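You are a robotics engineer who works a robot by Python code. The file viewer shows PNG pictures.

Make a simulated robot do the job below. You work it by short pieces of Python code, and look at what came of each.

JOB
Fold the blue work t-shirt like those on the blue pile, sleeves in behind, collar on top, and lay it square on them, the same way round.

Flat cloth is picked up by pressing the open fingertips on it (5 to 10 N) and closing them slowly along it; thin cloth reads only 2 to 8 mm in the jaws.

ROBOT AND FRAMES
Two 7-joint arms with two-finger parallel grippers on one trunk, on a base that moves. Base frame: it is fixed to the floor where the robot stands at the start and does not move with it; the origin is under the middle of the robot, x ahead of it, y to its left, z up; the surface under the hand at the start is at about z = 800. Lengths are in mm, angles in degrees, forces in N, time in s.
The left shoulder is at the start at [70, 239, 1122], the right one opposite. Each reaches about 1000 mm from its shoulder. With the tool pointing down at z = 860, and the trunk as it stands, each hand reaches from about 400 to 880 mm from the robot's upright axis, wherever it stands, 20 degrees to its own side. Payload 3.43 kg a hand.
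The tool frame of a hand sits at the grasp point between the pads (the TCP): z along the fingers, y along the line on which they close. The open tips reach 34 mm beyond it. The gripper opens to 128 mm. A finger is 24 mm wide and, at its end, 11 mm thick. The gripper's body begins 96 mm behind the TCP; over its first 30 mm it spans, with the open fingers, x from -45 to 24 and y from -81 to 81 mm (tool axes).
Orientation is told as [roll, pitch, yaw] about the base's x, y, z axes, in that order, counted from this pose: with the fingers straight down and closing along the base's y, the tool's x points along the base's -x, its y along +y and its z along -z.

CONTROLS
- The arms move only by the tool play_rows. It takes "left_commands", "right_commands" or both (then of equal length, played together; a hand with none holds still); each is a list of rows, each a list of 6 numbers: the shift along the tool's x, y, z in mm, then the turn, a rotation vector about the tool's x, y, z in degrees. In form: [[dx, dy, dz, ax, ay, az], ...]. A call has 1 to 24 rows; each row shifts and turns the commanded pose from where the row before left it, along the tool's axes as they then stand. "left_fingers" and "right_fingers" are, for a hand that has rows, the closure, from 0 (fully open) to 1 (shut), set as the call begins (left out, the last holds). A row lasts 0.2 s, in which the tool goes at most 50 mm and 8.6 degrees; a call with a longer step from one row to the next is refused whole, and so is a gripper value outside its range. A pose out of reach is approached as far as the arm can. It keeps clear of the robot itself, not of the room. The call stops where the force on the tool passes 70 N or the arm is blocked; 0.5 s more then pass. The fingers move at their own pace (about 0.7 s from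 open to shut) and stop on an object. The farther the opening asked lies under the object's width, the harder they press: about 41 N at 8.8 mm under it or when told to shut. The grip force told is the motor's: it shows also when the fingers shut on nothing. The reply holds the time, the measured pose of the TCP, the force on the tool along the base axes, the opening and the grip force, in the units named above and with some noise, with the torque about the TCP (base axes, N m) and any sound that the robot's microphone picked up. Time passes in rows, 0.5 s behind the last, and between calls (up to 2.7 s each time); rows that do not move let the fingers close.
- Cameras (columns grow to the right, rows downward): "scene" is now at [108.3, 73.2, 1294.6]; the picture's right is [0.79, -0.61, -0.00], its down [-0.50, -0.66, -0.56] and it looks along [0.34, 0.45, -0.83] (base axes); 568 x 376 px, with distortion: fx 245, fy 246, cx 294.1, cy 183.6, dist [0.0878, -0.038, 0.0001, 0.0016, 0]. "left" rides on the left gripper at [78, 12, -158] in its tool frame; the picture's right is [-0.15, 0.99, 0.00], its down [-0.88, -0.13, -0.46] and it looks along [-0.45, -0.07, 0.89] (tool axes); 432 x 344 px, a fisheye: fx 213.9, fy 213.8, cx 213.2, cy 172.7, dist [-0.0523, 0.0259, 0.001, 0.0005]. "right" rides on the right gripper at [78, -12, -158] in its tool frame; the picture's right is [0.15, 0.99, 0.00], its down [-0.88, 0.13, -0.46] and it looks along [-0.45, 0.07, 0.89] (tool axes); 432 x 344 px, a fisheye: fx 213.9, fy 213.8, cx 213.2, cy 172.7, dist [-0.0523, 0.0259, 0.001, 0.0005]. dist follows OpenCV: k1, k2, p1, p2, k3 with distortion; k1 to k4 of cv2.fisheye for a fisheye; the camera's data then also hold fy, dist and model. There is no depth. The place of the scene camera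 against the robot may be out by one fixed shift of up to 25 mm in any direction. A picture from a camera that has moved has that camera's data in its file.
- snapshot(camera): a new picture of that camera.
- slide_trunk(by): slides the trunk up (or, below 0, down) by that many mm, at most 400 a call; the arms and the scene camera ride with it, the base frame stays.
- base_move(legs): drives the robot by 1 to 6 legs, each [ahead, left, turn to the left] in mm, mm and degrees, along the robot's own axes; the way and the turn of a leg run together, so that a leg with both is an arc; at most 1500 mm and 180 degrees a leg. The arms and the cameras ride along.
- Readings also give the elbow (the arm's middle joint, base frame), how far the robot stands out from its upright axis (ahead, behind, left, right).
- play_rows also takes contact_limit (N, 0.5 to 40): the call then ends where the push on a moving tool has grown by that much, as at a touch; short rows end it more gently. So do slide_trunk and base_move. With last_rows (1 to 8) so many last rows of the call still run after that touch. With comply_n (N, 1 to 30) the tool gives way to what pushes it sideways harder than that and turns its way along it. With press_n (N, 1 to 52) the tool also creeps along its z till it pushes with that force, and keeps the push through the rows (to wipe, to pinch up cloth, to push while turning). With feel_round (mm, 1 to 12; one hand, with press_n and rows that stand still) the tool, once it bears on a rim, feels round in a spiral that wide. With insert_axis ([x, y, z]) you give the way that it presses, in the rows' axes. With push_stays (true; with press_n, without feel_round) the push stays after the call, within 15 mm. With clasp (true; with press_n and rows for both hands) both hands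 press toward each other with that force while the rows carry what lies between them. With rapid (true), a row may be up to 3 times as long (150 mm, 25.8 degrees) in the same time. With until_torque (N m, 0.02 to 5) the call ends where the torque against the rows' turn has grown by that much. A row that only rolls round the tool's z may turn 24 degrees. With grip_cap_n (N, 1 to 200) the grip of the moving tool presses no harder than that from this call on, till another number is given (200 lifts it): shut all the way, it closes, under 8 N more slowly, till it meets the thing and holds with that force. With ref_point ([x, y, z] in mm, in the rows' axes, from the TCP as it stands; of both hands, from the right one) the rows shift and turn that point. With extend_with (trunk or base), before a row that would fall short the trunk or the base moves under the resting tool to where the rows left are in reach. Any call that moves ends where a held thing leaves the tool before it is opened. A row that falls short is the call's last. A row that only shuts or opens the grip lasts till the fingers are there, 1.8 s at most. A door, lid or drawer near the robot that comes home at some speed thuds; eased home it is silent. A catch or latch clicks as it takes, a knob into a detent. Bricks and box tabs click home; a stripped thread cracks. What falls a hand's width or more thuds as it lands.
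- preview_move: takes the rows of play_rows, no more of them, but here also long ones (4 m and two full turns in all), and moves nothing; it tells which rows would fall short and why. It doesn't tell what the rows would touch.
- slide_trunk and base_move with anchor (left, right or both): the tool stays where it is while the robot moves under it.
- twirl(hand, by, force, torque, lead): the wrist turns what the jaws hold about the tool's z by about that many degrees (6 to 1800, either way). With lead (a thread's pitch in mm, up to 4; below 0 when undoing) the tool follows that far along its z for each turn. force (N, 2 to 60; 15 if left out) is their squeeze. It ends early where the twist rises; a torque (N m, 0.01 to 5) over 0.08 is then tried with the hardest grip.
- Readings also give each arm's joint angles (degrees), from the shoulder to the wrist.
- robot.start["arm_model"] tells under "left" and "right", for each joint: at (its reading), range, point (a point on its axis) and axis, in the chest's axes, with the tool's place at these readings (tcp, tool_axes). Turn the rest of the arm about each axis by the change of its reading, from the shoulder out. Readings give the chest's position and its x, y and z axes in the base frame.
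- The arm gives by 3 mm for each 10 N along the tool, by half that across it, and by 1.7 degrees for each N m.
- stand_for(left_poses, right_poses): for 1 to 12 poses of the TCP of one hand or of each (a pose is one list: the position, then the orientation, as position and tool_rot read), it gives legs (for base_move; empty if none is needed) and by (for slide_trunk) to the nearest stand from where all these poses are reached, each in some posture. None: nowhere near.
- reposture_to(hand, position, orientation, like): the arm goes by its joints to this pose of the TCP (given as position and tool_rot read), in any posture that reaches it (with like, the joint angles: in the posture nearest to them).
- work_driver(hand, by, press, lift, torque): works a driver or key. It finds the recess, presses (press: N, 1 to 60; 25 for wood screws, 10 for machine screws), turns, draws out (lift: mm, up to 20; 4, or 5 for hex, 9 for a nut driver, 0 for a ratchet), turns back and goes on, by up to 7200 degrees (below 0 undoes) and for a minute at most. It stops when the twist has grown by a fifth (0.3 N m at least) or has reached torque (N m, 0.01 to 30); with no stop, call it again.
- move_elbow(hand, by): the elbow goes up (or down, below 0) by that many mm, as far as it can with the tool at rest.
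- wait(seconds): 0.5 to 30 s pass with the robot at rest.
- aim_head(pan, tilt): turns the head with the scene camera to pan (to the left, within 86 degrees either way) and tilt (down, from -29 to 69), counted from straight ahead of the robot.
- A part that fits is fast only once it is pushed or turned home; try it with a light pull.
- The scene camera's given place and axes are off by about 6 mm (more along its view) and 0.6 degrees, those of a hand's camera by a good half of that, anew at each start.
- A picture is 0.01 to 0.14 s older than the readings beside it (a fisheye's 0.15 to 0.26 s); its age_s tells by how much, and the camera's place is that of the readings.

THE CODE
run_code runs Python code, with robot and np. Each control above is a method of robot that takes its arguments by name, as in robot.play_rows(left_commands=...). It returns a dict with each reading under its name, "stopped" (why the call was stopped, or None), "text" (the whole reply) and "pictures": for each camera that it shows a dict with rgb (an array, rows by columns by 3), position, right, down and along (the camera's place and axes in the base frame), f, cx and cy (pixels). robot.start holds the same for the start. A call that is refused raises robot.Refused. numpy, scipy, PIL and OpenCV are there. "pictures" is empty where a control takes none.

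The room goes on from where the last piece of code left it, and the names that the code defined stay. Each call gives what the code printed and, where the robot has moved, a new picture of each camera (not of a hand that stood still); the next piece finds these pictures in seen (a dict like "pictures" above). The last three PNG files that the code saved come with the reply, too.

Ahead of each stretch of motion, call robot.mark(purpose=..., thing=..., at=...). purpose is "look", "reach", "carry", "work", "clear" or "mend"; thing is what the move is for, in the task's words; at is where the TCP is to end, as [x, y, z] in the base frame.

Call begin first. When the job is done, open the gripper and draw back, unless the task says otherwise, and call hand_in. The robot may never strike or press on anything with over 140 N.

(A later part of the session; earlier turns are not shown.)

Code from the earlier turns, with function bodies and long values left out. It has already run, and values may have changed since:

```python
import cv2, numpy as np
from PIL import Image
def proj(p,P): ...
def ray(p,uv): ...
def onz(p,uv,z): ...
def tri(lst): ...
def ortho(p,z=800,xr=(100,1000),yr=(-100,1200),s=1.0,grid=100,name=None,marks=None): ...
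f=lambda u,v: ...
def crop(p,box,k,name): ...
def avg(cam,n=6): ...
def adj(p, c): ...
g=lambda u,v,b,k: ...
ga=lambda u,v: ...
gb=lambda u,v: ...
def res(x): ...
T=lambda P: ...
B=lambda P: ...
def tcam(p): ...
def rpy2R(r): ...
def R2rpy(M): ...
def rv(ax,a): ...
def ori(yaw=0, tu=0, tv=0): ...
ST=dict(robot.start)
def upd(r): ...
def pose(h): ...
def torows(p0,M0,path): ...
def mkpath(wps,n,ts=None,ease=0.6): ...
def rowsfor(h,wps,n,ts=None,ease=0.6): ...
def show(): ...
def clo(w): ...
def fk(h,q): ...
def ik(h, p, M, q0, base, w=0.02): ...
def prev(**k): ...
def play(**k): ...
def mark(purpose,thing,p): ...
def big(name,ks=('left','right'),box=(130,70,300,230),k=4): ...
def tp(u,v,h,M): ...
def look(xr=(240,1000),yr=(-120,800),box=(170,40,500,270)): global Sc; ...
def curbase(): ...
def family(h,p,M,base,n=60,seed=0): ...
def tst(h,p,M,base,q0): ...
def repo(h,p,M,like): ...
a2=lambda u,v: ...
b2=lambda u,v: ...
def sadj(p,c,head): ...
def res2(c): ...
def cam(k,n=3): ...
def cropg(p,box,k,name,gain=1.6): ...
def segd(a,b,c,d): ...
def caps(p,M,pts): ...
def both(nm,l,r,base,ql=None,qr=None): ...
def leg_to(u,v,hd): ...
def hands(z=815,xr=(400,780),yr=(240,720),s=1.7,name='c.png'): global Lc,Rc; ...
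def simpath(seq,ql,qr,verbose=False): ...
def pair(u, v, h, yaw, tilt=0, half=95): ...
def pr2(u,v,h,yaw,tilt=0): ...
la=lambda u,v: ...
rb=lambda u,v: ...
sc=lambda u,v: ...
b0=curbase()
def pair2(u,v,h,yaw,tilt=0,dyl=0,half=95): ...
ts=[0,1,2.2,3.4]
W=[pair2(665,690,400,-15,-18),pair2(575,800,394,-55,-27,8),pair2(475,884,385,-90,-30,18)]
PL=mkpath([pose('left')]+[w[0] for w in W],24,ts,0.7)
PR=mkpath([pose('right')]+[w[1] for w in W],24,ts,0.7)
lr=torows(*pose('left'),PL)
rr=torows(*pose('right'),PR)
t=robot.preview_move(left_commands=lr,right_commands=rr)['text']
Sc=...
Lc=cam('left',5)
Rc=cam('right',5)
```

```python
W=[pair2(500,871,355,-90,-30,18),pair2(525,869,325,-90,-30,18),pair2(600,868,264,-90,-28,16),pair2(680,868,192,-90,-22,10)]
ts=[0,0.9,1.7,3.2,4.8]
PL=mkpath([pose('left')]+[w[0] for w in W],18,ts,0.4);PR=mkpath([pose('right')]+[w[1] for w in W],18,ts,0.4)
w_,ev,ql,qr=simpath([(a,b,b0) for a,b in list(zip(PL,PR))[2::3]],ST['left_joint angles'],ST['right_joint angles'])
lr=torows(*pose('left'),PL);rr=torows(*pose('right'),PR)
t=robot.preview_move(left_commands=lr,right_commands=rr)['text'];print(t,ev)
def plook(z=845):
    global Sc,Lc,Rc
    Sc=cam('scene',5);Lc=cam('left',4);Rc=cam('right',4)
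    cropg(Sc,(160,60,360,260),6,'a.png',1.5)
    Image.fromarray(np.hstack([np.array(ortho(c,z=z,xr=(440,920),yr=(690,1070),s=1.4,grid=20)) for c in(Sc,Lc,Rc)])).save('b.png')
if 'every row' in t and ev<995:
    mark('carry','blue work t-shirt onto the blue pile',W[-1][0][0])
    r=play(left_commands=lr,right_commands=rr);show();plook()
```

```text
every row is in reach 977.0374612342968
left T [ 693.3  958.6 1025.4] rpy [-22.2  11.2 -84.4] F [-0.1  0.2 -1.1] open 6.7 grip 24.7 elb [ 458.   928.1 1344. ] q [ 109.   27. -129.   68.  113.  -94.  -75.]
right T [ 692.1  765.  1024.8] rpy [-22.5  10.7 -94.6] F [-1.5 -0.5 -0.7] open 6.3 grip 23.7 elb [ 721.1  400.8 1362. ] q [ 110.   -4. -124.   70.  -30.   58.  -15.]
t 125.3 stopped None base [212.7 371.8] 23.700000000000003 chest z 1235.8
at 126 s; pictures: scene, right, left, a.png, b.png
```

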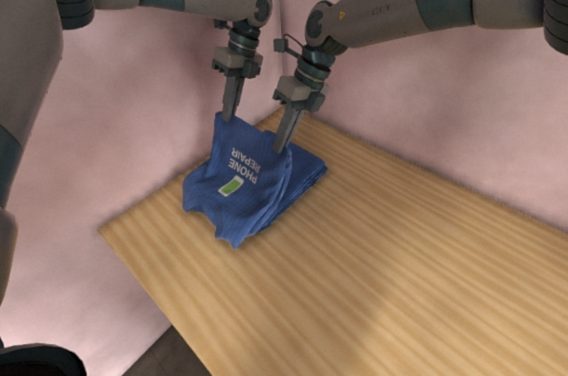

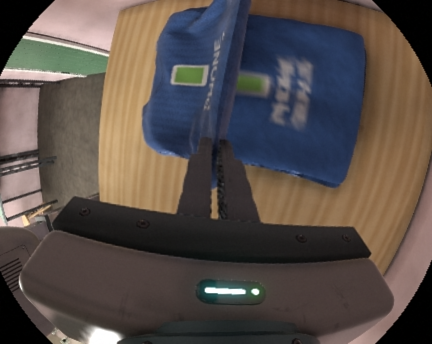

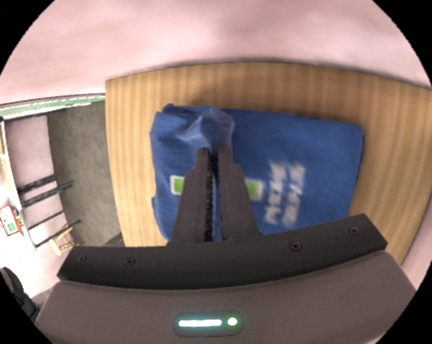

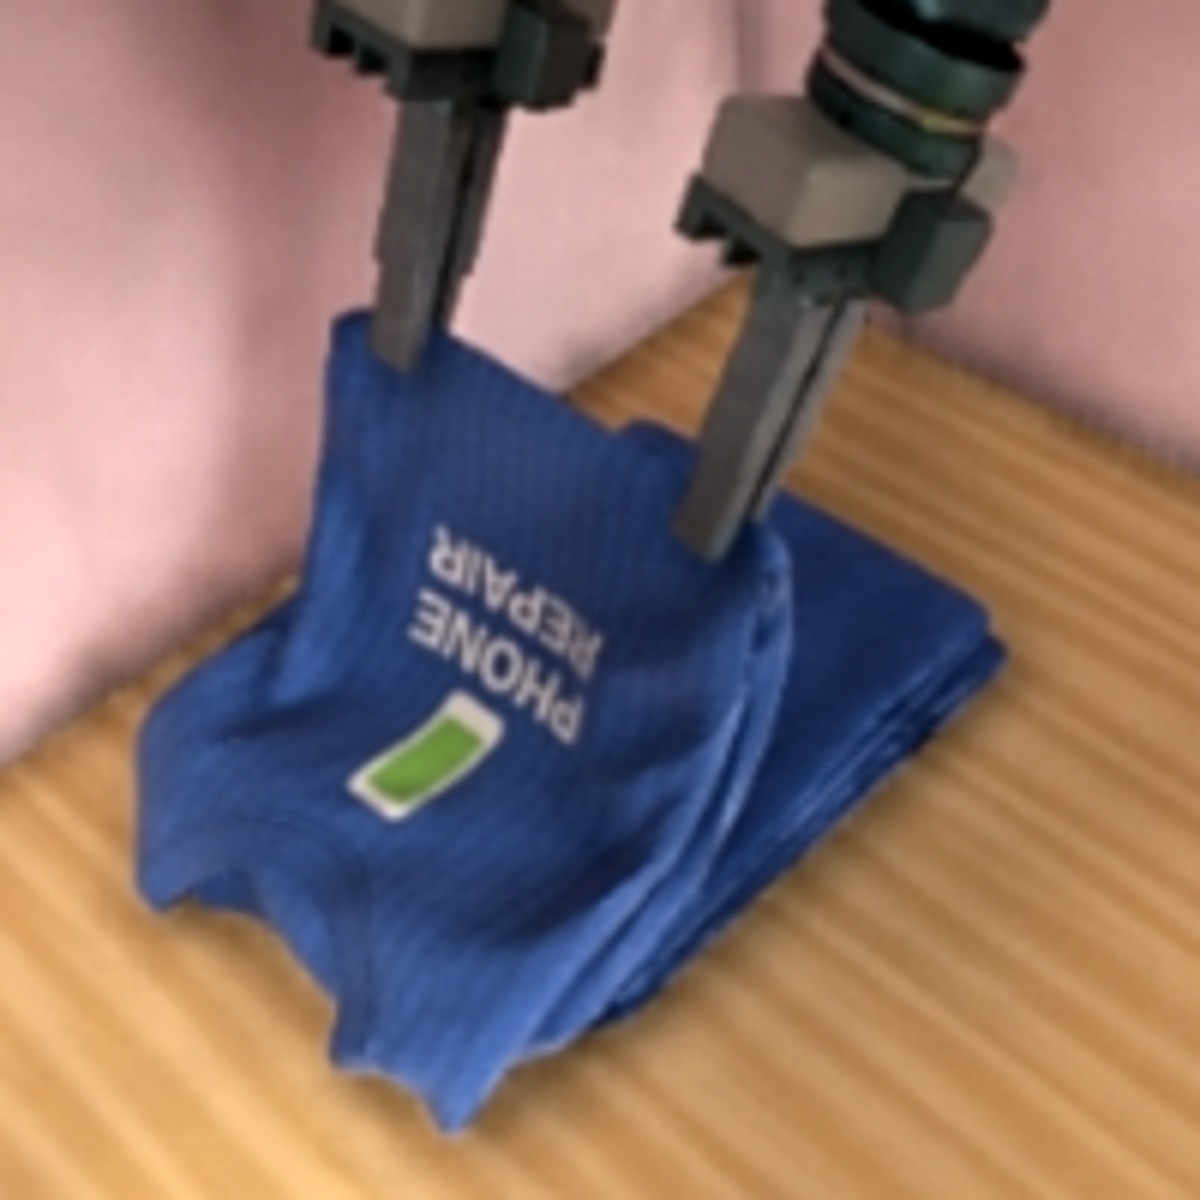

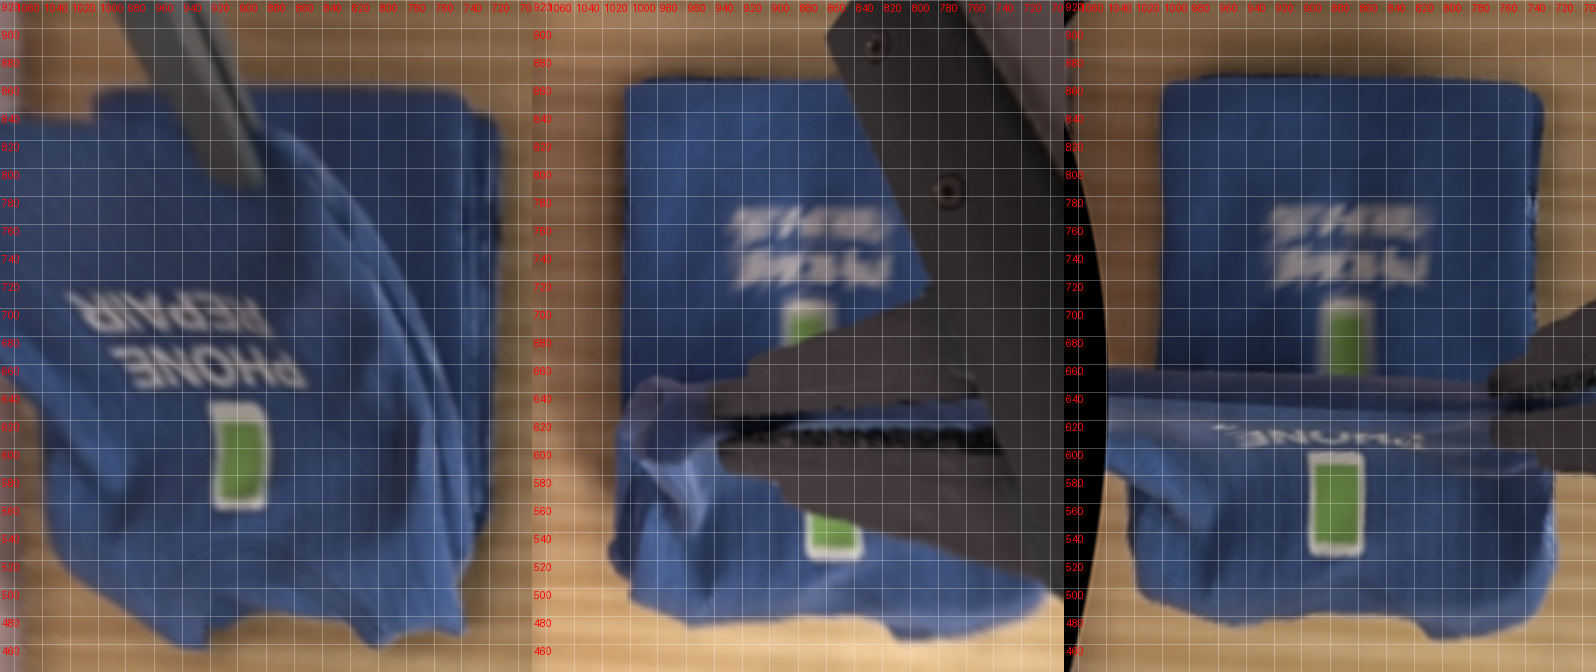

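```python
cropg(Rc,(130,0,330,190),6,'a.png',1.6);cropg(Lc,(135,85,315,245),6,'b.png',1.6)
```

```text
at 126 s; pictures: a.png, b.png
```

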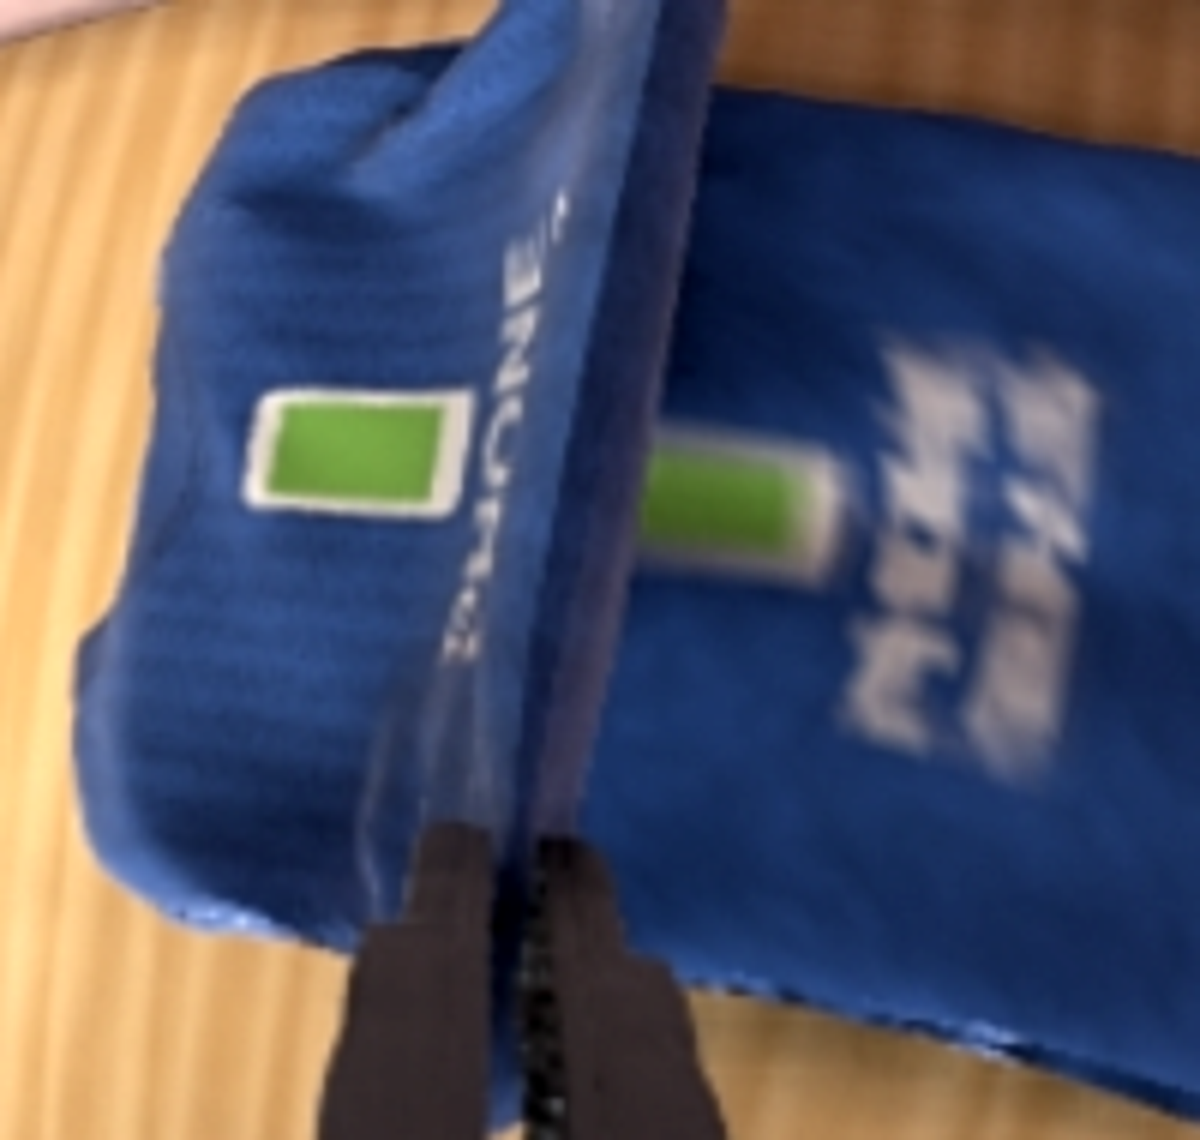

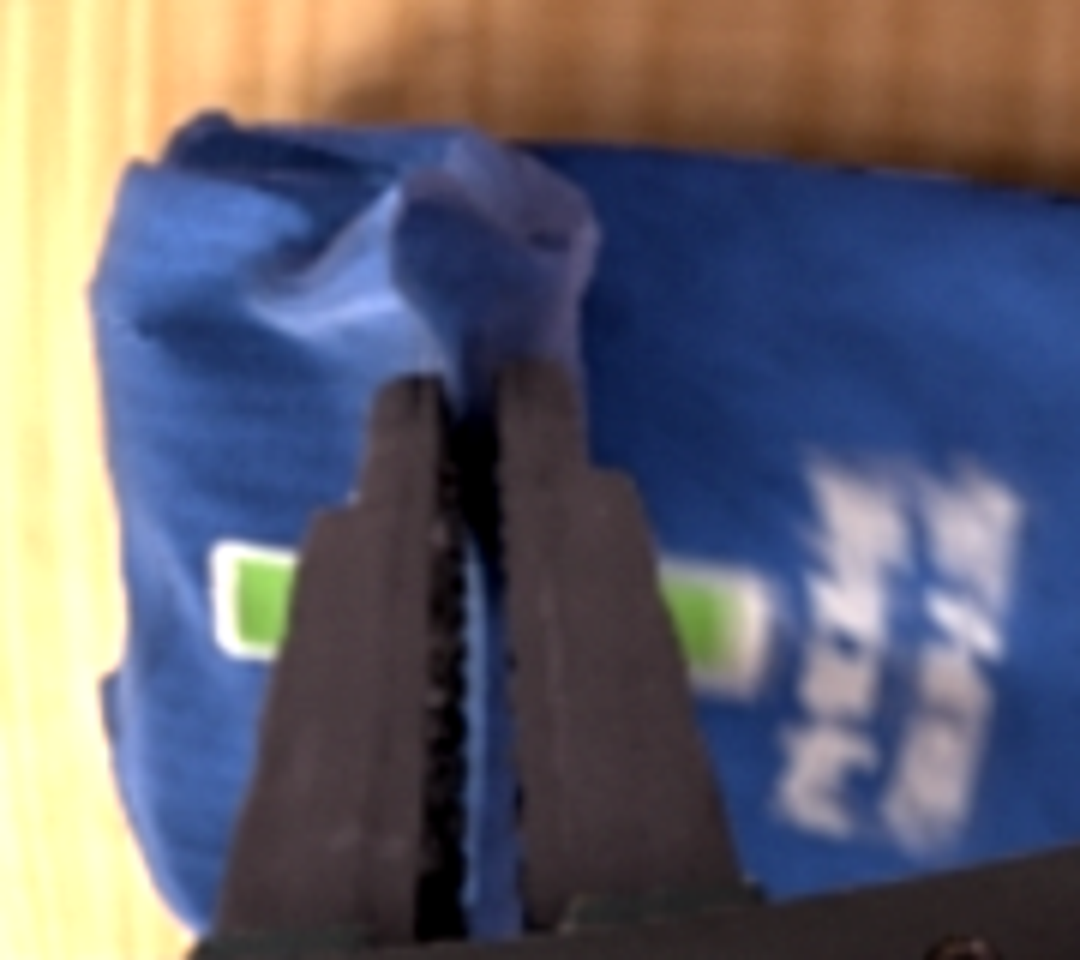

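```python
ra=lambda u,v:g(u,v,(130,0),6); lb=lambda u,v:g(u,v,(135,85),6); s6=lambda u,v:g(u,v,(160,60),6)
print(tri([(Rc,ra(258,393)),(Lc,lb(213,543)),(Sc,s6(347,775))]))
print(tri([(Rc,ra(243,502)),(Lc,lb(220,655)),(Sc,s6(397,820))]))
print(tri([(Rc,ra(473,390)),(Sc,s6(457,690))]));print(tri([(Rc,ra(455,520)),(Sc,s6(505,718))]))
print('neckR',[onz(Sc,s6(335,1065),z) for z in(803,815,830)],'neckL',[onz(Sc,s6(160,910),z) for z in(803,815,830)],'shR',[onz(Sc,s6(455,1135),z) for z in(803,815,830)])
```

```text
(array([547. , 888. , 882.2]), [array([ 0.3, -1.5]), array([-0.3,  0.7]), array([0.4, 0.5])])
(array([546.2, 852.7, 880.8]), [array([-0.3, -0.2]), array([-0.2, -0.3]), array([0.5, 0.1])])
(array([613.5, 887. , 885.1]), [array([-0.4, -0.7]), array([0.5, 0.2])])
(array([614.6, 851.4, 889.2]), [array([-1. , -1.6]), array([1.1, 0.3])])
neckR [array([464.9, 826.7, 803. ]), array([462.8, 819.4, 815. ]), array([460.1, 810.2, 830. ])] neckL [array([464.8, 958.9, 803. ]), array([462.7, 949. , 815. ]), array([460.1, 936.6, 830. ])] shR [array([476.4, 759. , 803. ]), array([474., 753., 815.]), array([471.1, 745.6, 830. ])]
at 126 s; pictures: none, as the robot has not moved
```

```python
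W=[pair2(740,868,196,-90,-17,5),pair2(784,868,186,-90,-12,2)]
PL=mkpath([pose('left')]+[w[0] for w in W],8,[0,1.2,2.2],0.6);PR=mkpath([pose('right')]+[w[1] for w in W],8,[0,1.2,2.2],0.6)
lr=torows(*pose('left'),PL);rr=torows(*pose('right'),PR)
t=robot.preview_move(left_commands=lr,right_commands=rr)['text'];print(t)
if 'every row' in t:
    mark('carry','blue work t-shirt onto the blue pile',W[-1][0][0])
    r=play(left_commands=lr,right_commands=rr);show();plook()
```

```text
every row is in reach
left T [ 791.9  956.1 1021.3] rpy [-12.3  11.5 -90.5] F [-0.1 -0.1 -1.2] open 6.5 grip 24.3 elb [ 504.8  888.5 1317. ] q [ 104.   19. -124.   52.  108.  -89.  -86.]
right T [ 791.5  765.6 1021.1] rpy [-12.3  12.  -92.4] F [-0.8 -0.4 -1.3] open 6.3 grip 23.4 elb [ 724.1  405.3 1344. ] q [ 107.   -5. -125.   58.  -38.   62.  -20.]
t 127.6 stopped None base [212.7 371.8] 23.700000000000003 chest z 1235.7
at 130 s; pictures: scene, right, left, a.png, b.png
```

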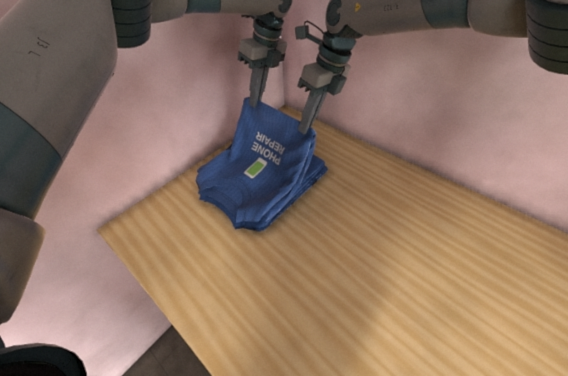

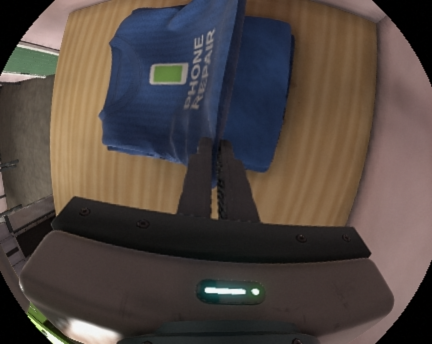

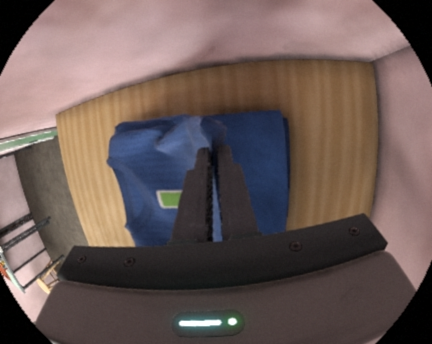

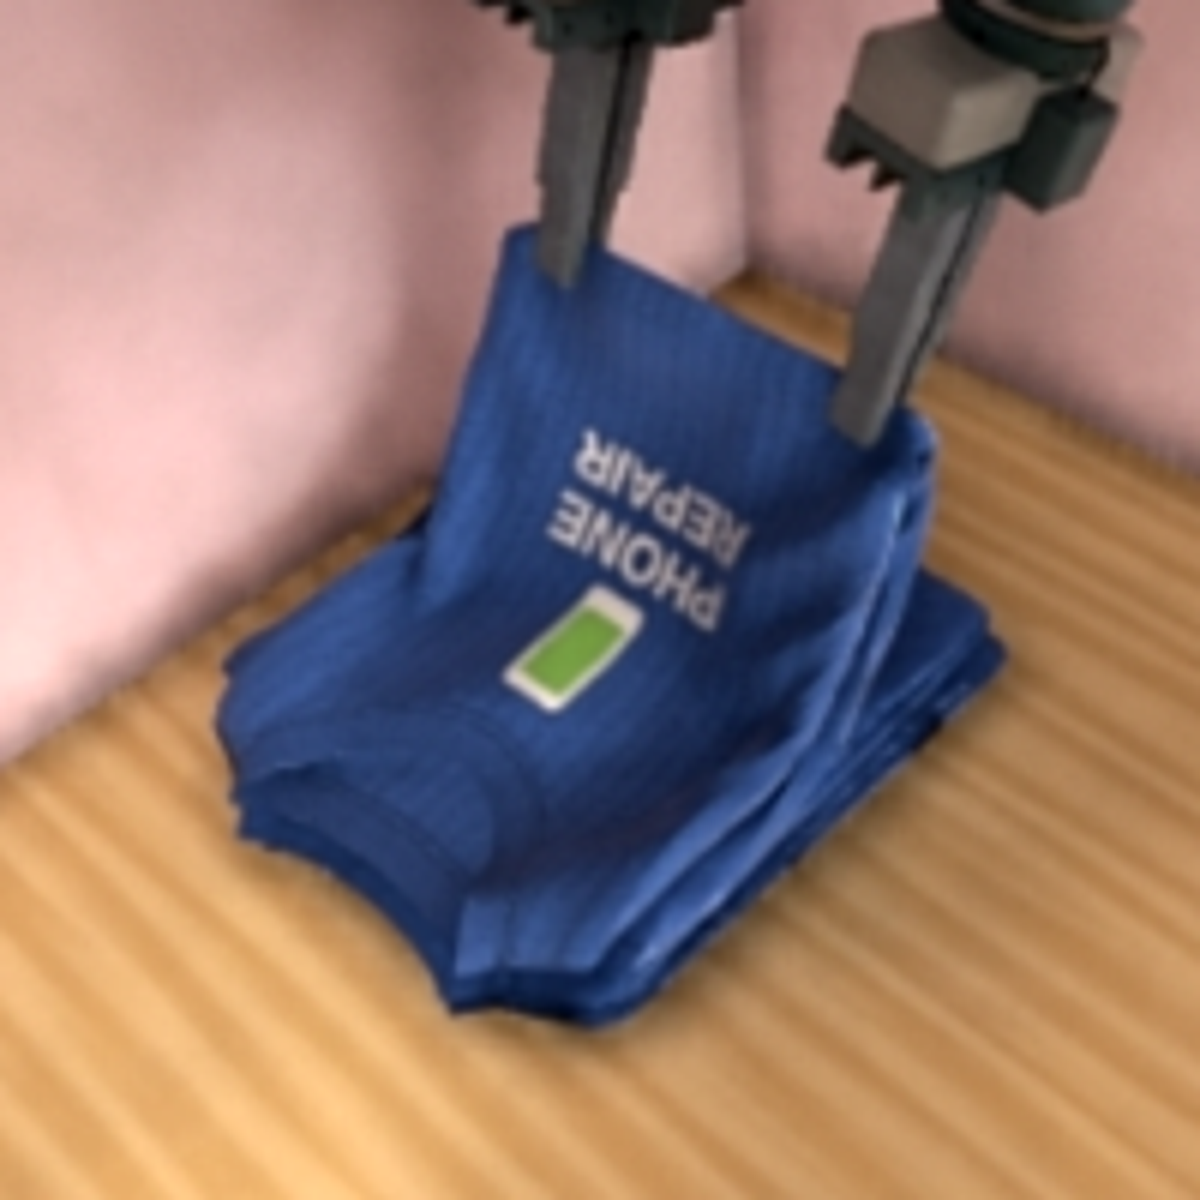

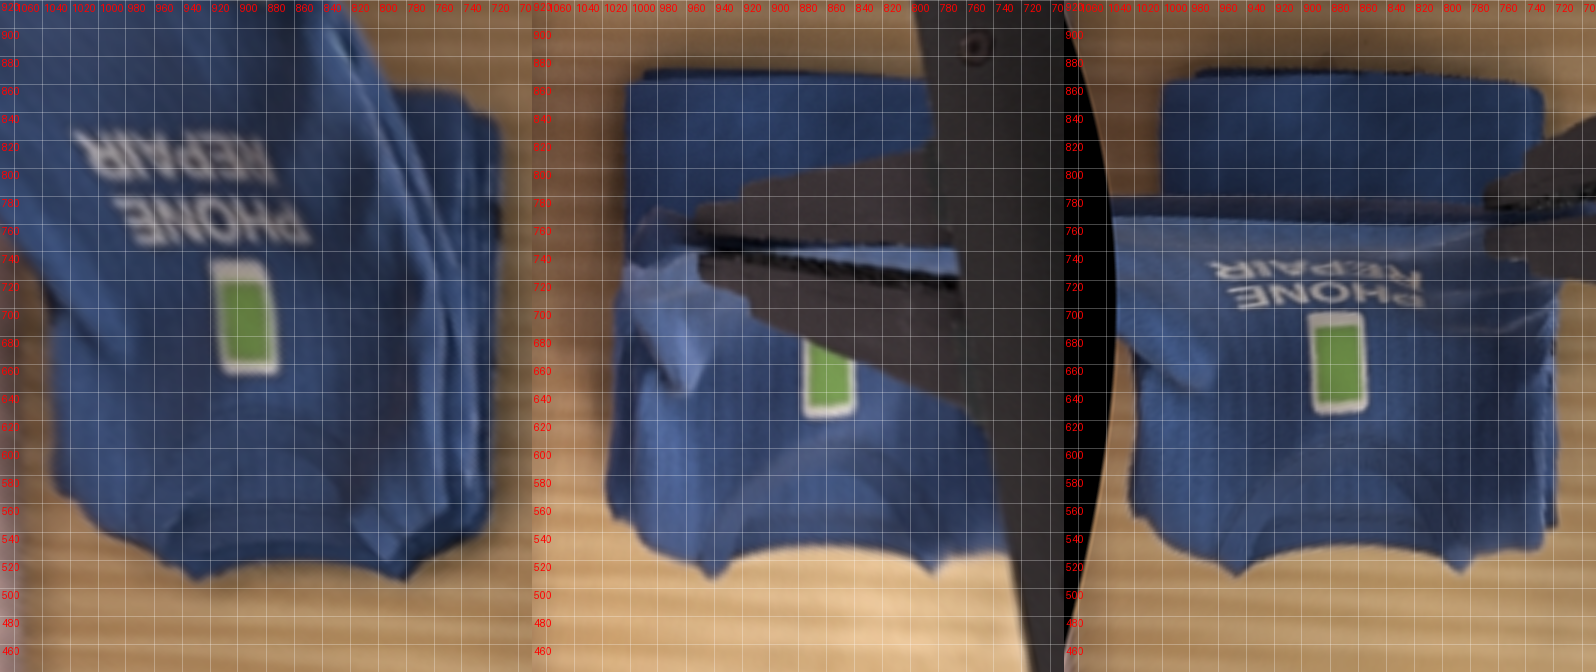

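```python
def green(c,box=None):
    im=c['rgb'].astype(int); m=((im[...,1]>im[...,2]+25)&(im[...,1]>im[...,0]+15)).astype(np.uint8)
    if box: mm=np.zeros_like(m);mm[box[1]:box[3],box[0]:box[2]]=1;m*=mm
    n,l,st,ce=cv2.connectedComponentsWithStats(m); i=1+np.argmax(st[1:,4]); return ce[i]
print('logo',tri([(Sc,green(Sc,(200,120,320,220))),(Rc,green(Rc,(120,20,260,140)))]))
cropg(Rc,(85,0,255,180),6,'a.png',1.8);cropg(Lc,(95,100,255,250),6,'b.png',1.8)
```

```text
logo (array([673. , 869.8, 873.5]), [array([0.6, 0.2]), array([-0.5, -0.9])])
at 130 s; pictures: a.png, b.png
```

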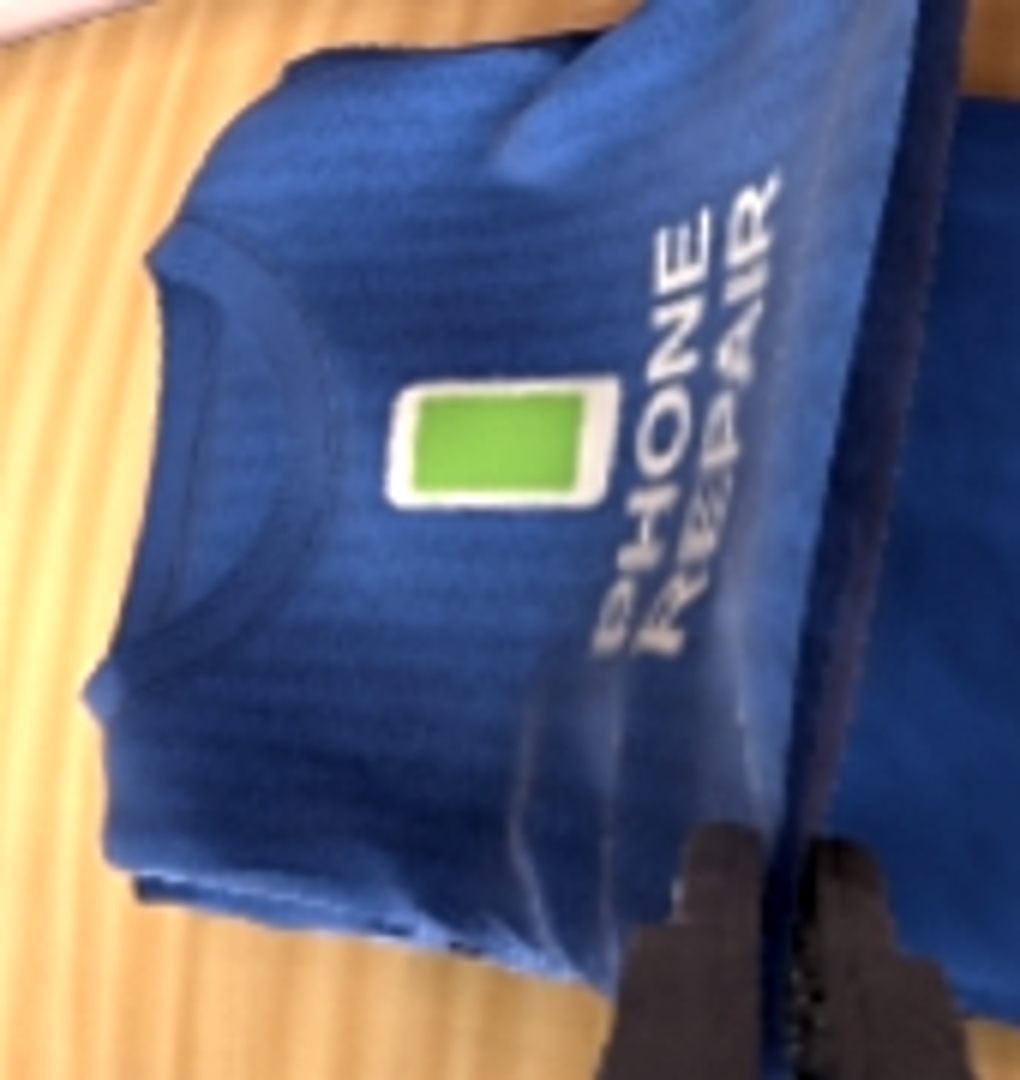

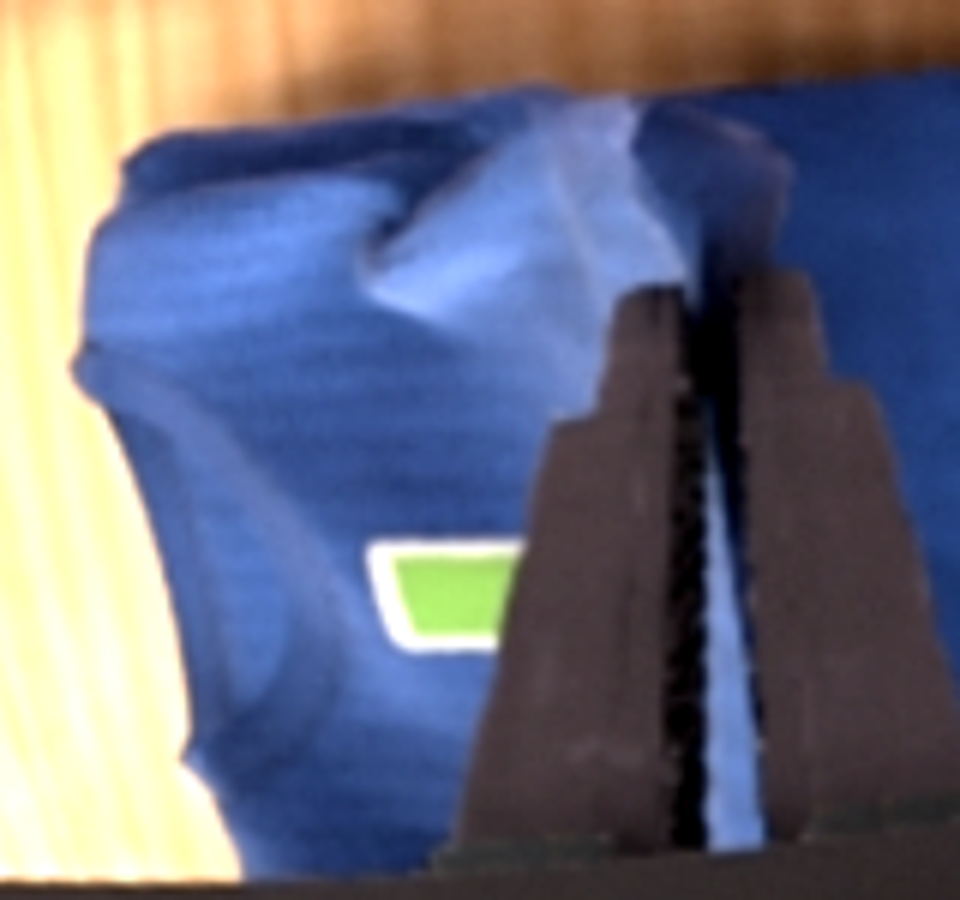

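```python
W=[pair2(810,868,135,-90,-10),pair2(826,868,88,-90,-9),pair2(833,868,57,-90,-9)]
ts=[0,1.15,2.15,2.8]
PL=mkpath([pose('left')]+[w[0] for w in W],11,ts,0.6);PR=mkpath([pose('right')]+[w[1] for w in W],11,ts,0.6)
lr=torows(*pose('left'),PL);rr=torows(*pose('right'),PR)
t=robot.preview_move(left_commands=lr,right_commands=rr)['text'];print(t)
if 'every row' in t:
    mark('carry','blue work t-shirt onto the blue pile',W[-1][0][0])
    r=play(left_commands=lr,right_commands=rr);show();plook(850)
```

```text
every row is in reach
left T [839.2 956.2 893.6] rpy [ -9.3  12.  -92.1] F [ 0.2 -0.   2. ] open 6.5 grip 24.3 elb [ 549.8  836.  1210. ] q [  89.   10. -122.   31.  104.  -80.  -95.]
right T [839.3 765.5 894.6] rpy [ -9.1  11.9 -92.1] F [-1.   1.2  2.4] open 6.3 grip 23.4 elb [ 725.7  427.5 1235. ] q [  92.   -7. -125.   44.  -47.   61.  -27.]
t 135.2 stopped None base [212.8 371.9] 23.700000000000003 chest z 1234.9
at 136 s; pictures: scene, right, left, a.png, b.png
```

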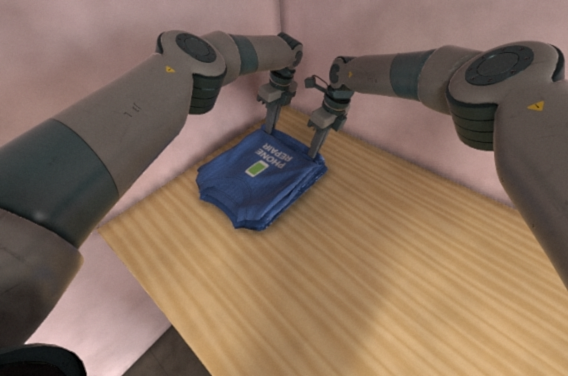

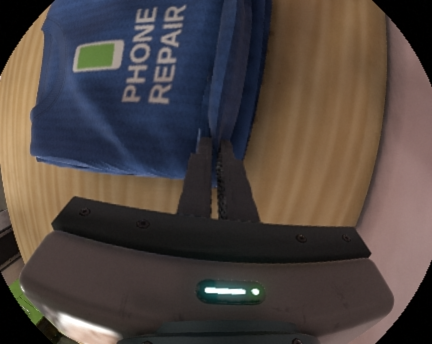

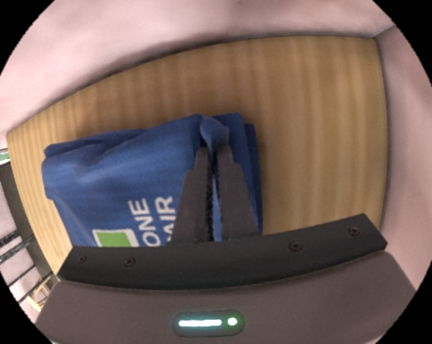

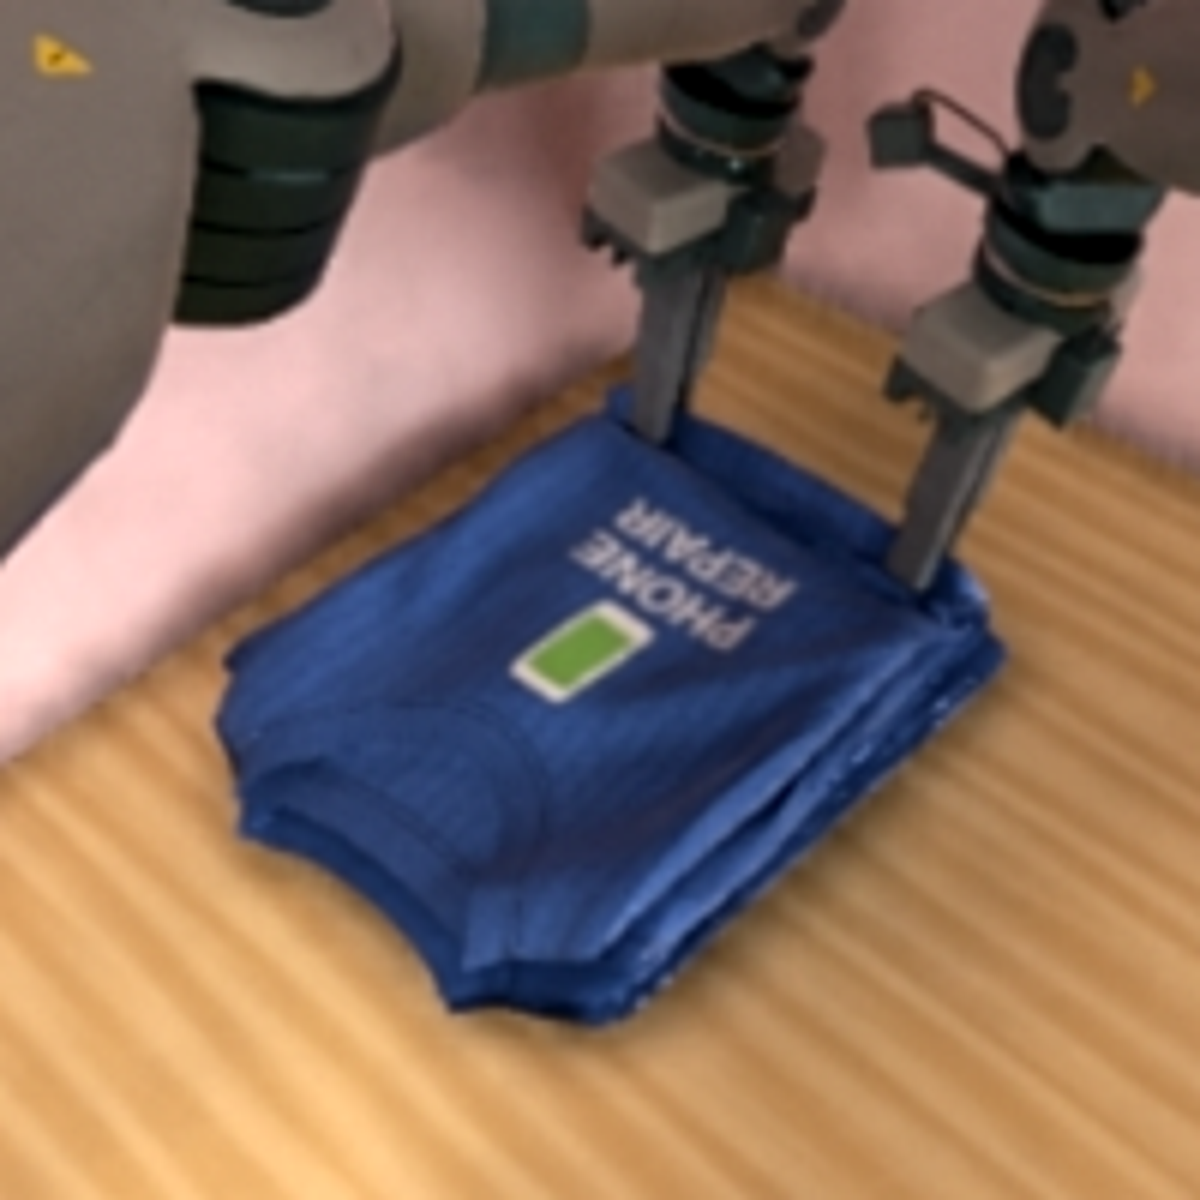

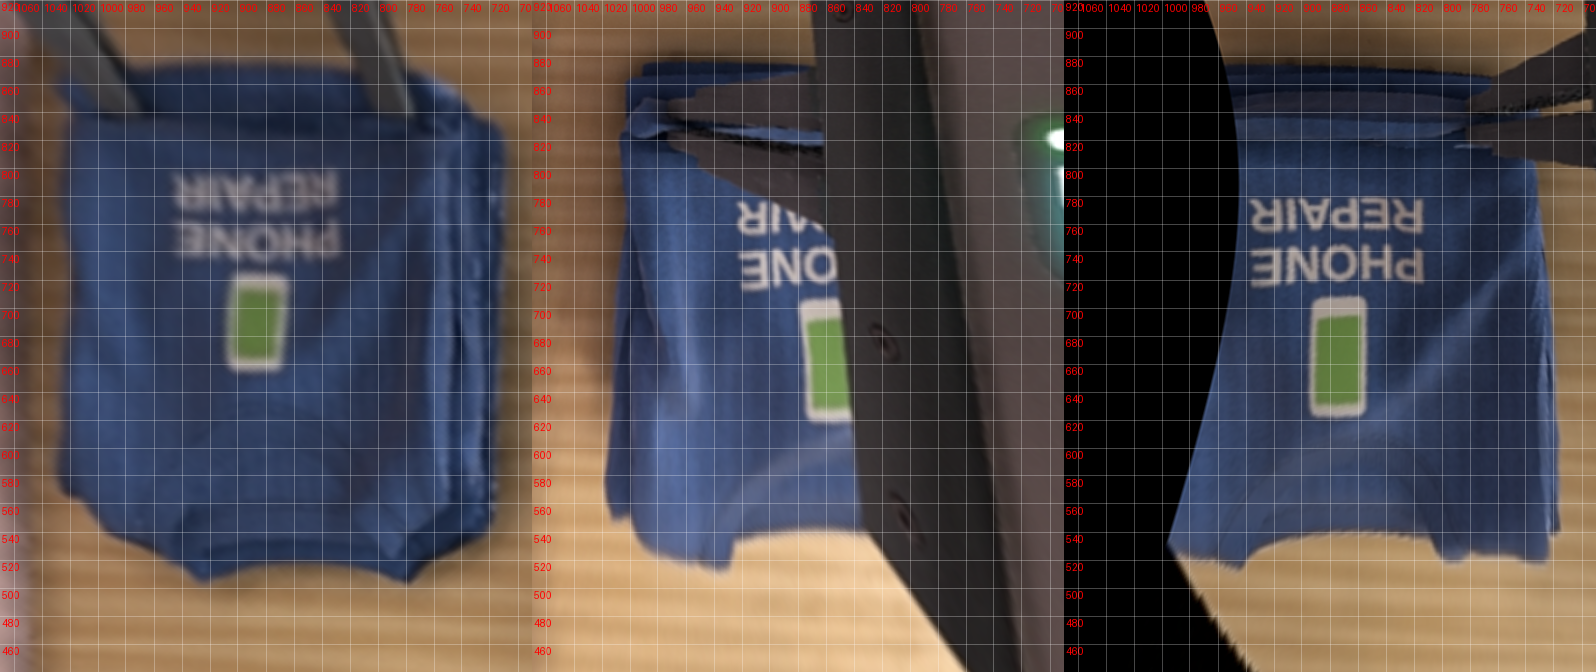

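```python
W=[pair2(834,868,62,-90,-8),pair2(850,868,65,-90,0),pair2(884,868,64,-90,12),pair2(892,868,100,-90,14)]
ts=[0,1.2,2.2,3.4,4.3]
PL=mkpath([pose('left')]+[w[0] for w in W],13,ts,0.2);PR=mkpath([pose('right')]+[w[1] for w in W],13,ts,0.2)
lr=torows(*pose('left'),PL);rr=torows(*pose('right'),PR)
t=robot.preview_move(left_commands=lr,right_commands=rr)['text'];print(t)
if 'every row' in t:
    mark('clear','blue work t-shirt: let go of its fold',W[-1][0][0])
    r=play(left_commands=lr,right_commands=rr,left_fingers=clo(32),right_fingers=clo(32));show();plook(855)
```

```text
every row is in reach
left T [883.4 956.4 932.4] rpy [ 14.2  11.7 -86.9] F [-0.4  0.5 -0.2] open 31.5 grip 0.1 elb [ 500.8  903.6 1264. ] q [  96.   21. -121.   56.   96.  -58.  -76.]
right T [883.6 766.  932.1] rpy [ 14.3  11.5 -86.9] F [-0.4 -0.2 -0.8] open 32.3 grip 0.0 elb [ 734.4  410.3 1280. ] q [  98.   -5. -123.   59.  -78.   53.   -5.]
t 139.1 stopped None base [212.7 371.8] 23.700000000000003 chest z 1234.2
at 139 s; pictures: scene, right, left, a.png, b.png
```

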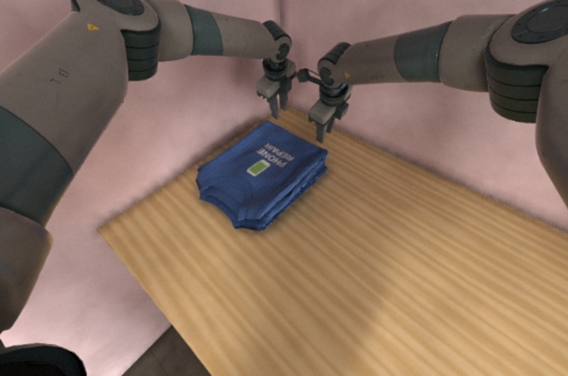

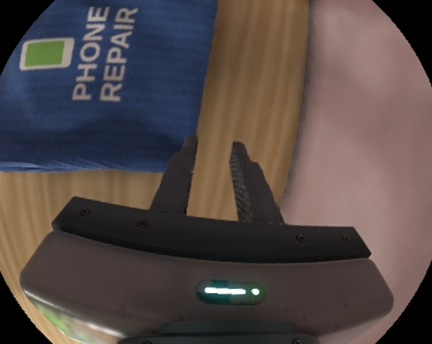

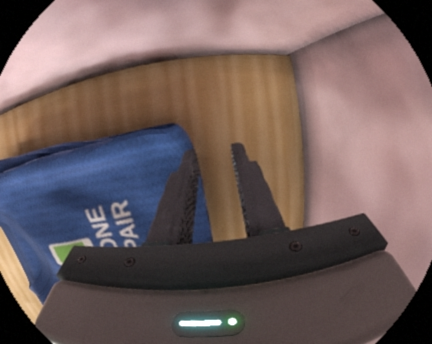

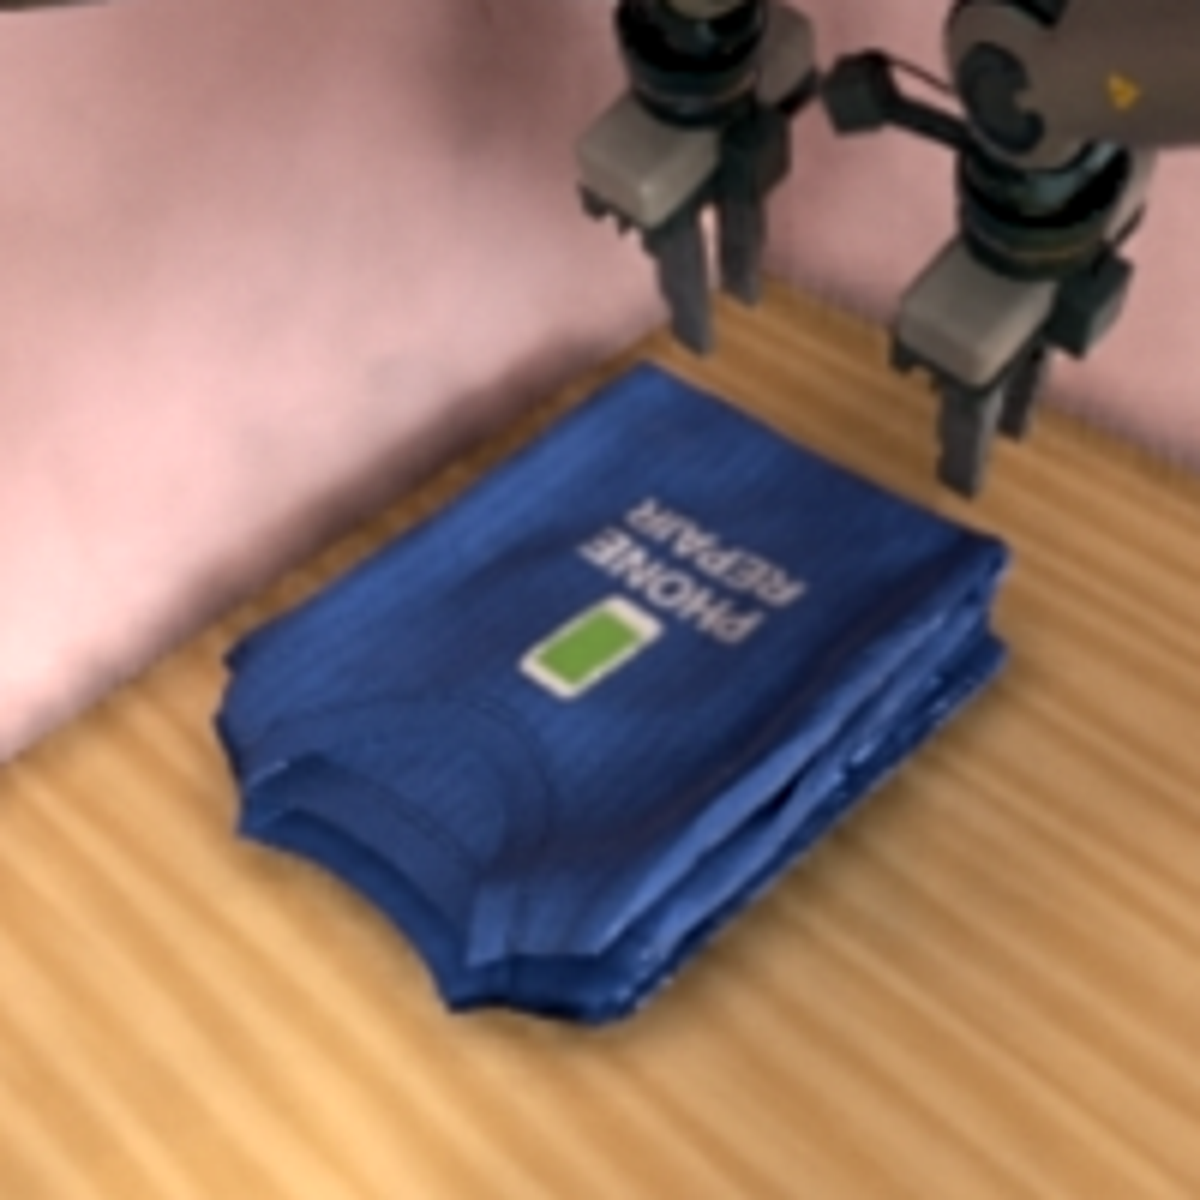

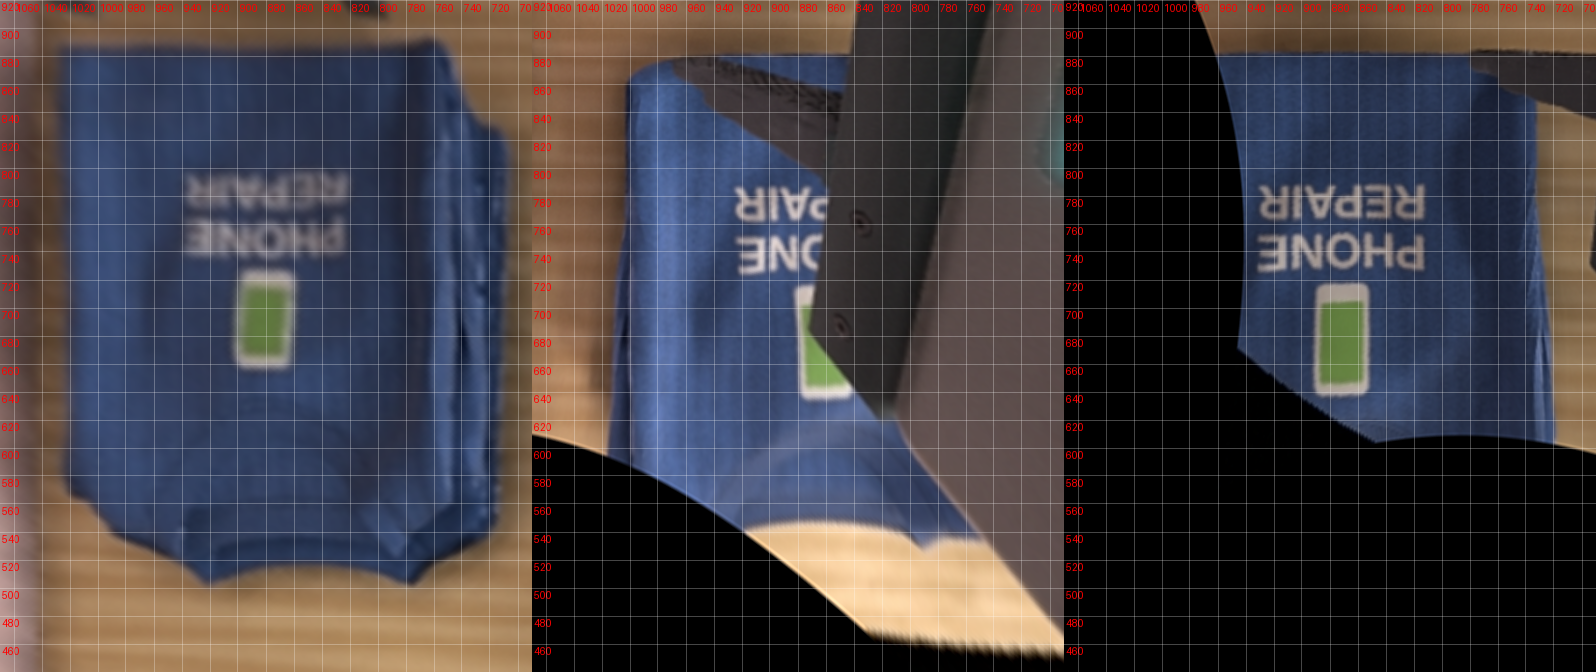

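```python
Sc=cam('scene',8);Lc=cam('left',6);Rc=cam('right',6)
print('logo',tri([(Sc,green(Sc,(200,120,320,220))),(Rc,green(Rc,(0,20,120,100)))]))
cropg(Rc,(0,0,230,190),5,'a.png',1.8);cropg(Lc,(0,110,230,310),5,'b.png',1.8);cropg(Sc,(185,110,345,240),8,'c.png',1.9)
```

```text
logo (array([683.2, 870. , 866.9]), [array([0.5, 0.3]), array([-0.5, -1.3])])
at 139 s; pictures: a.png, b.png, c.png
```

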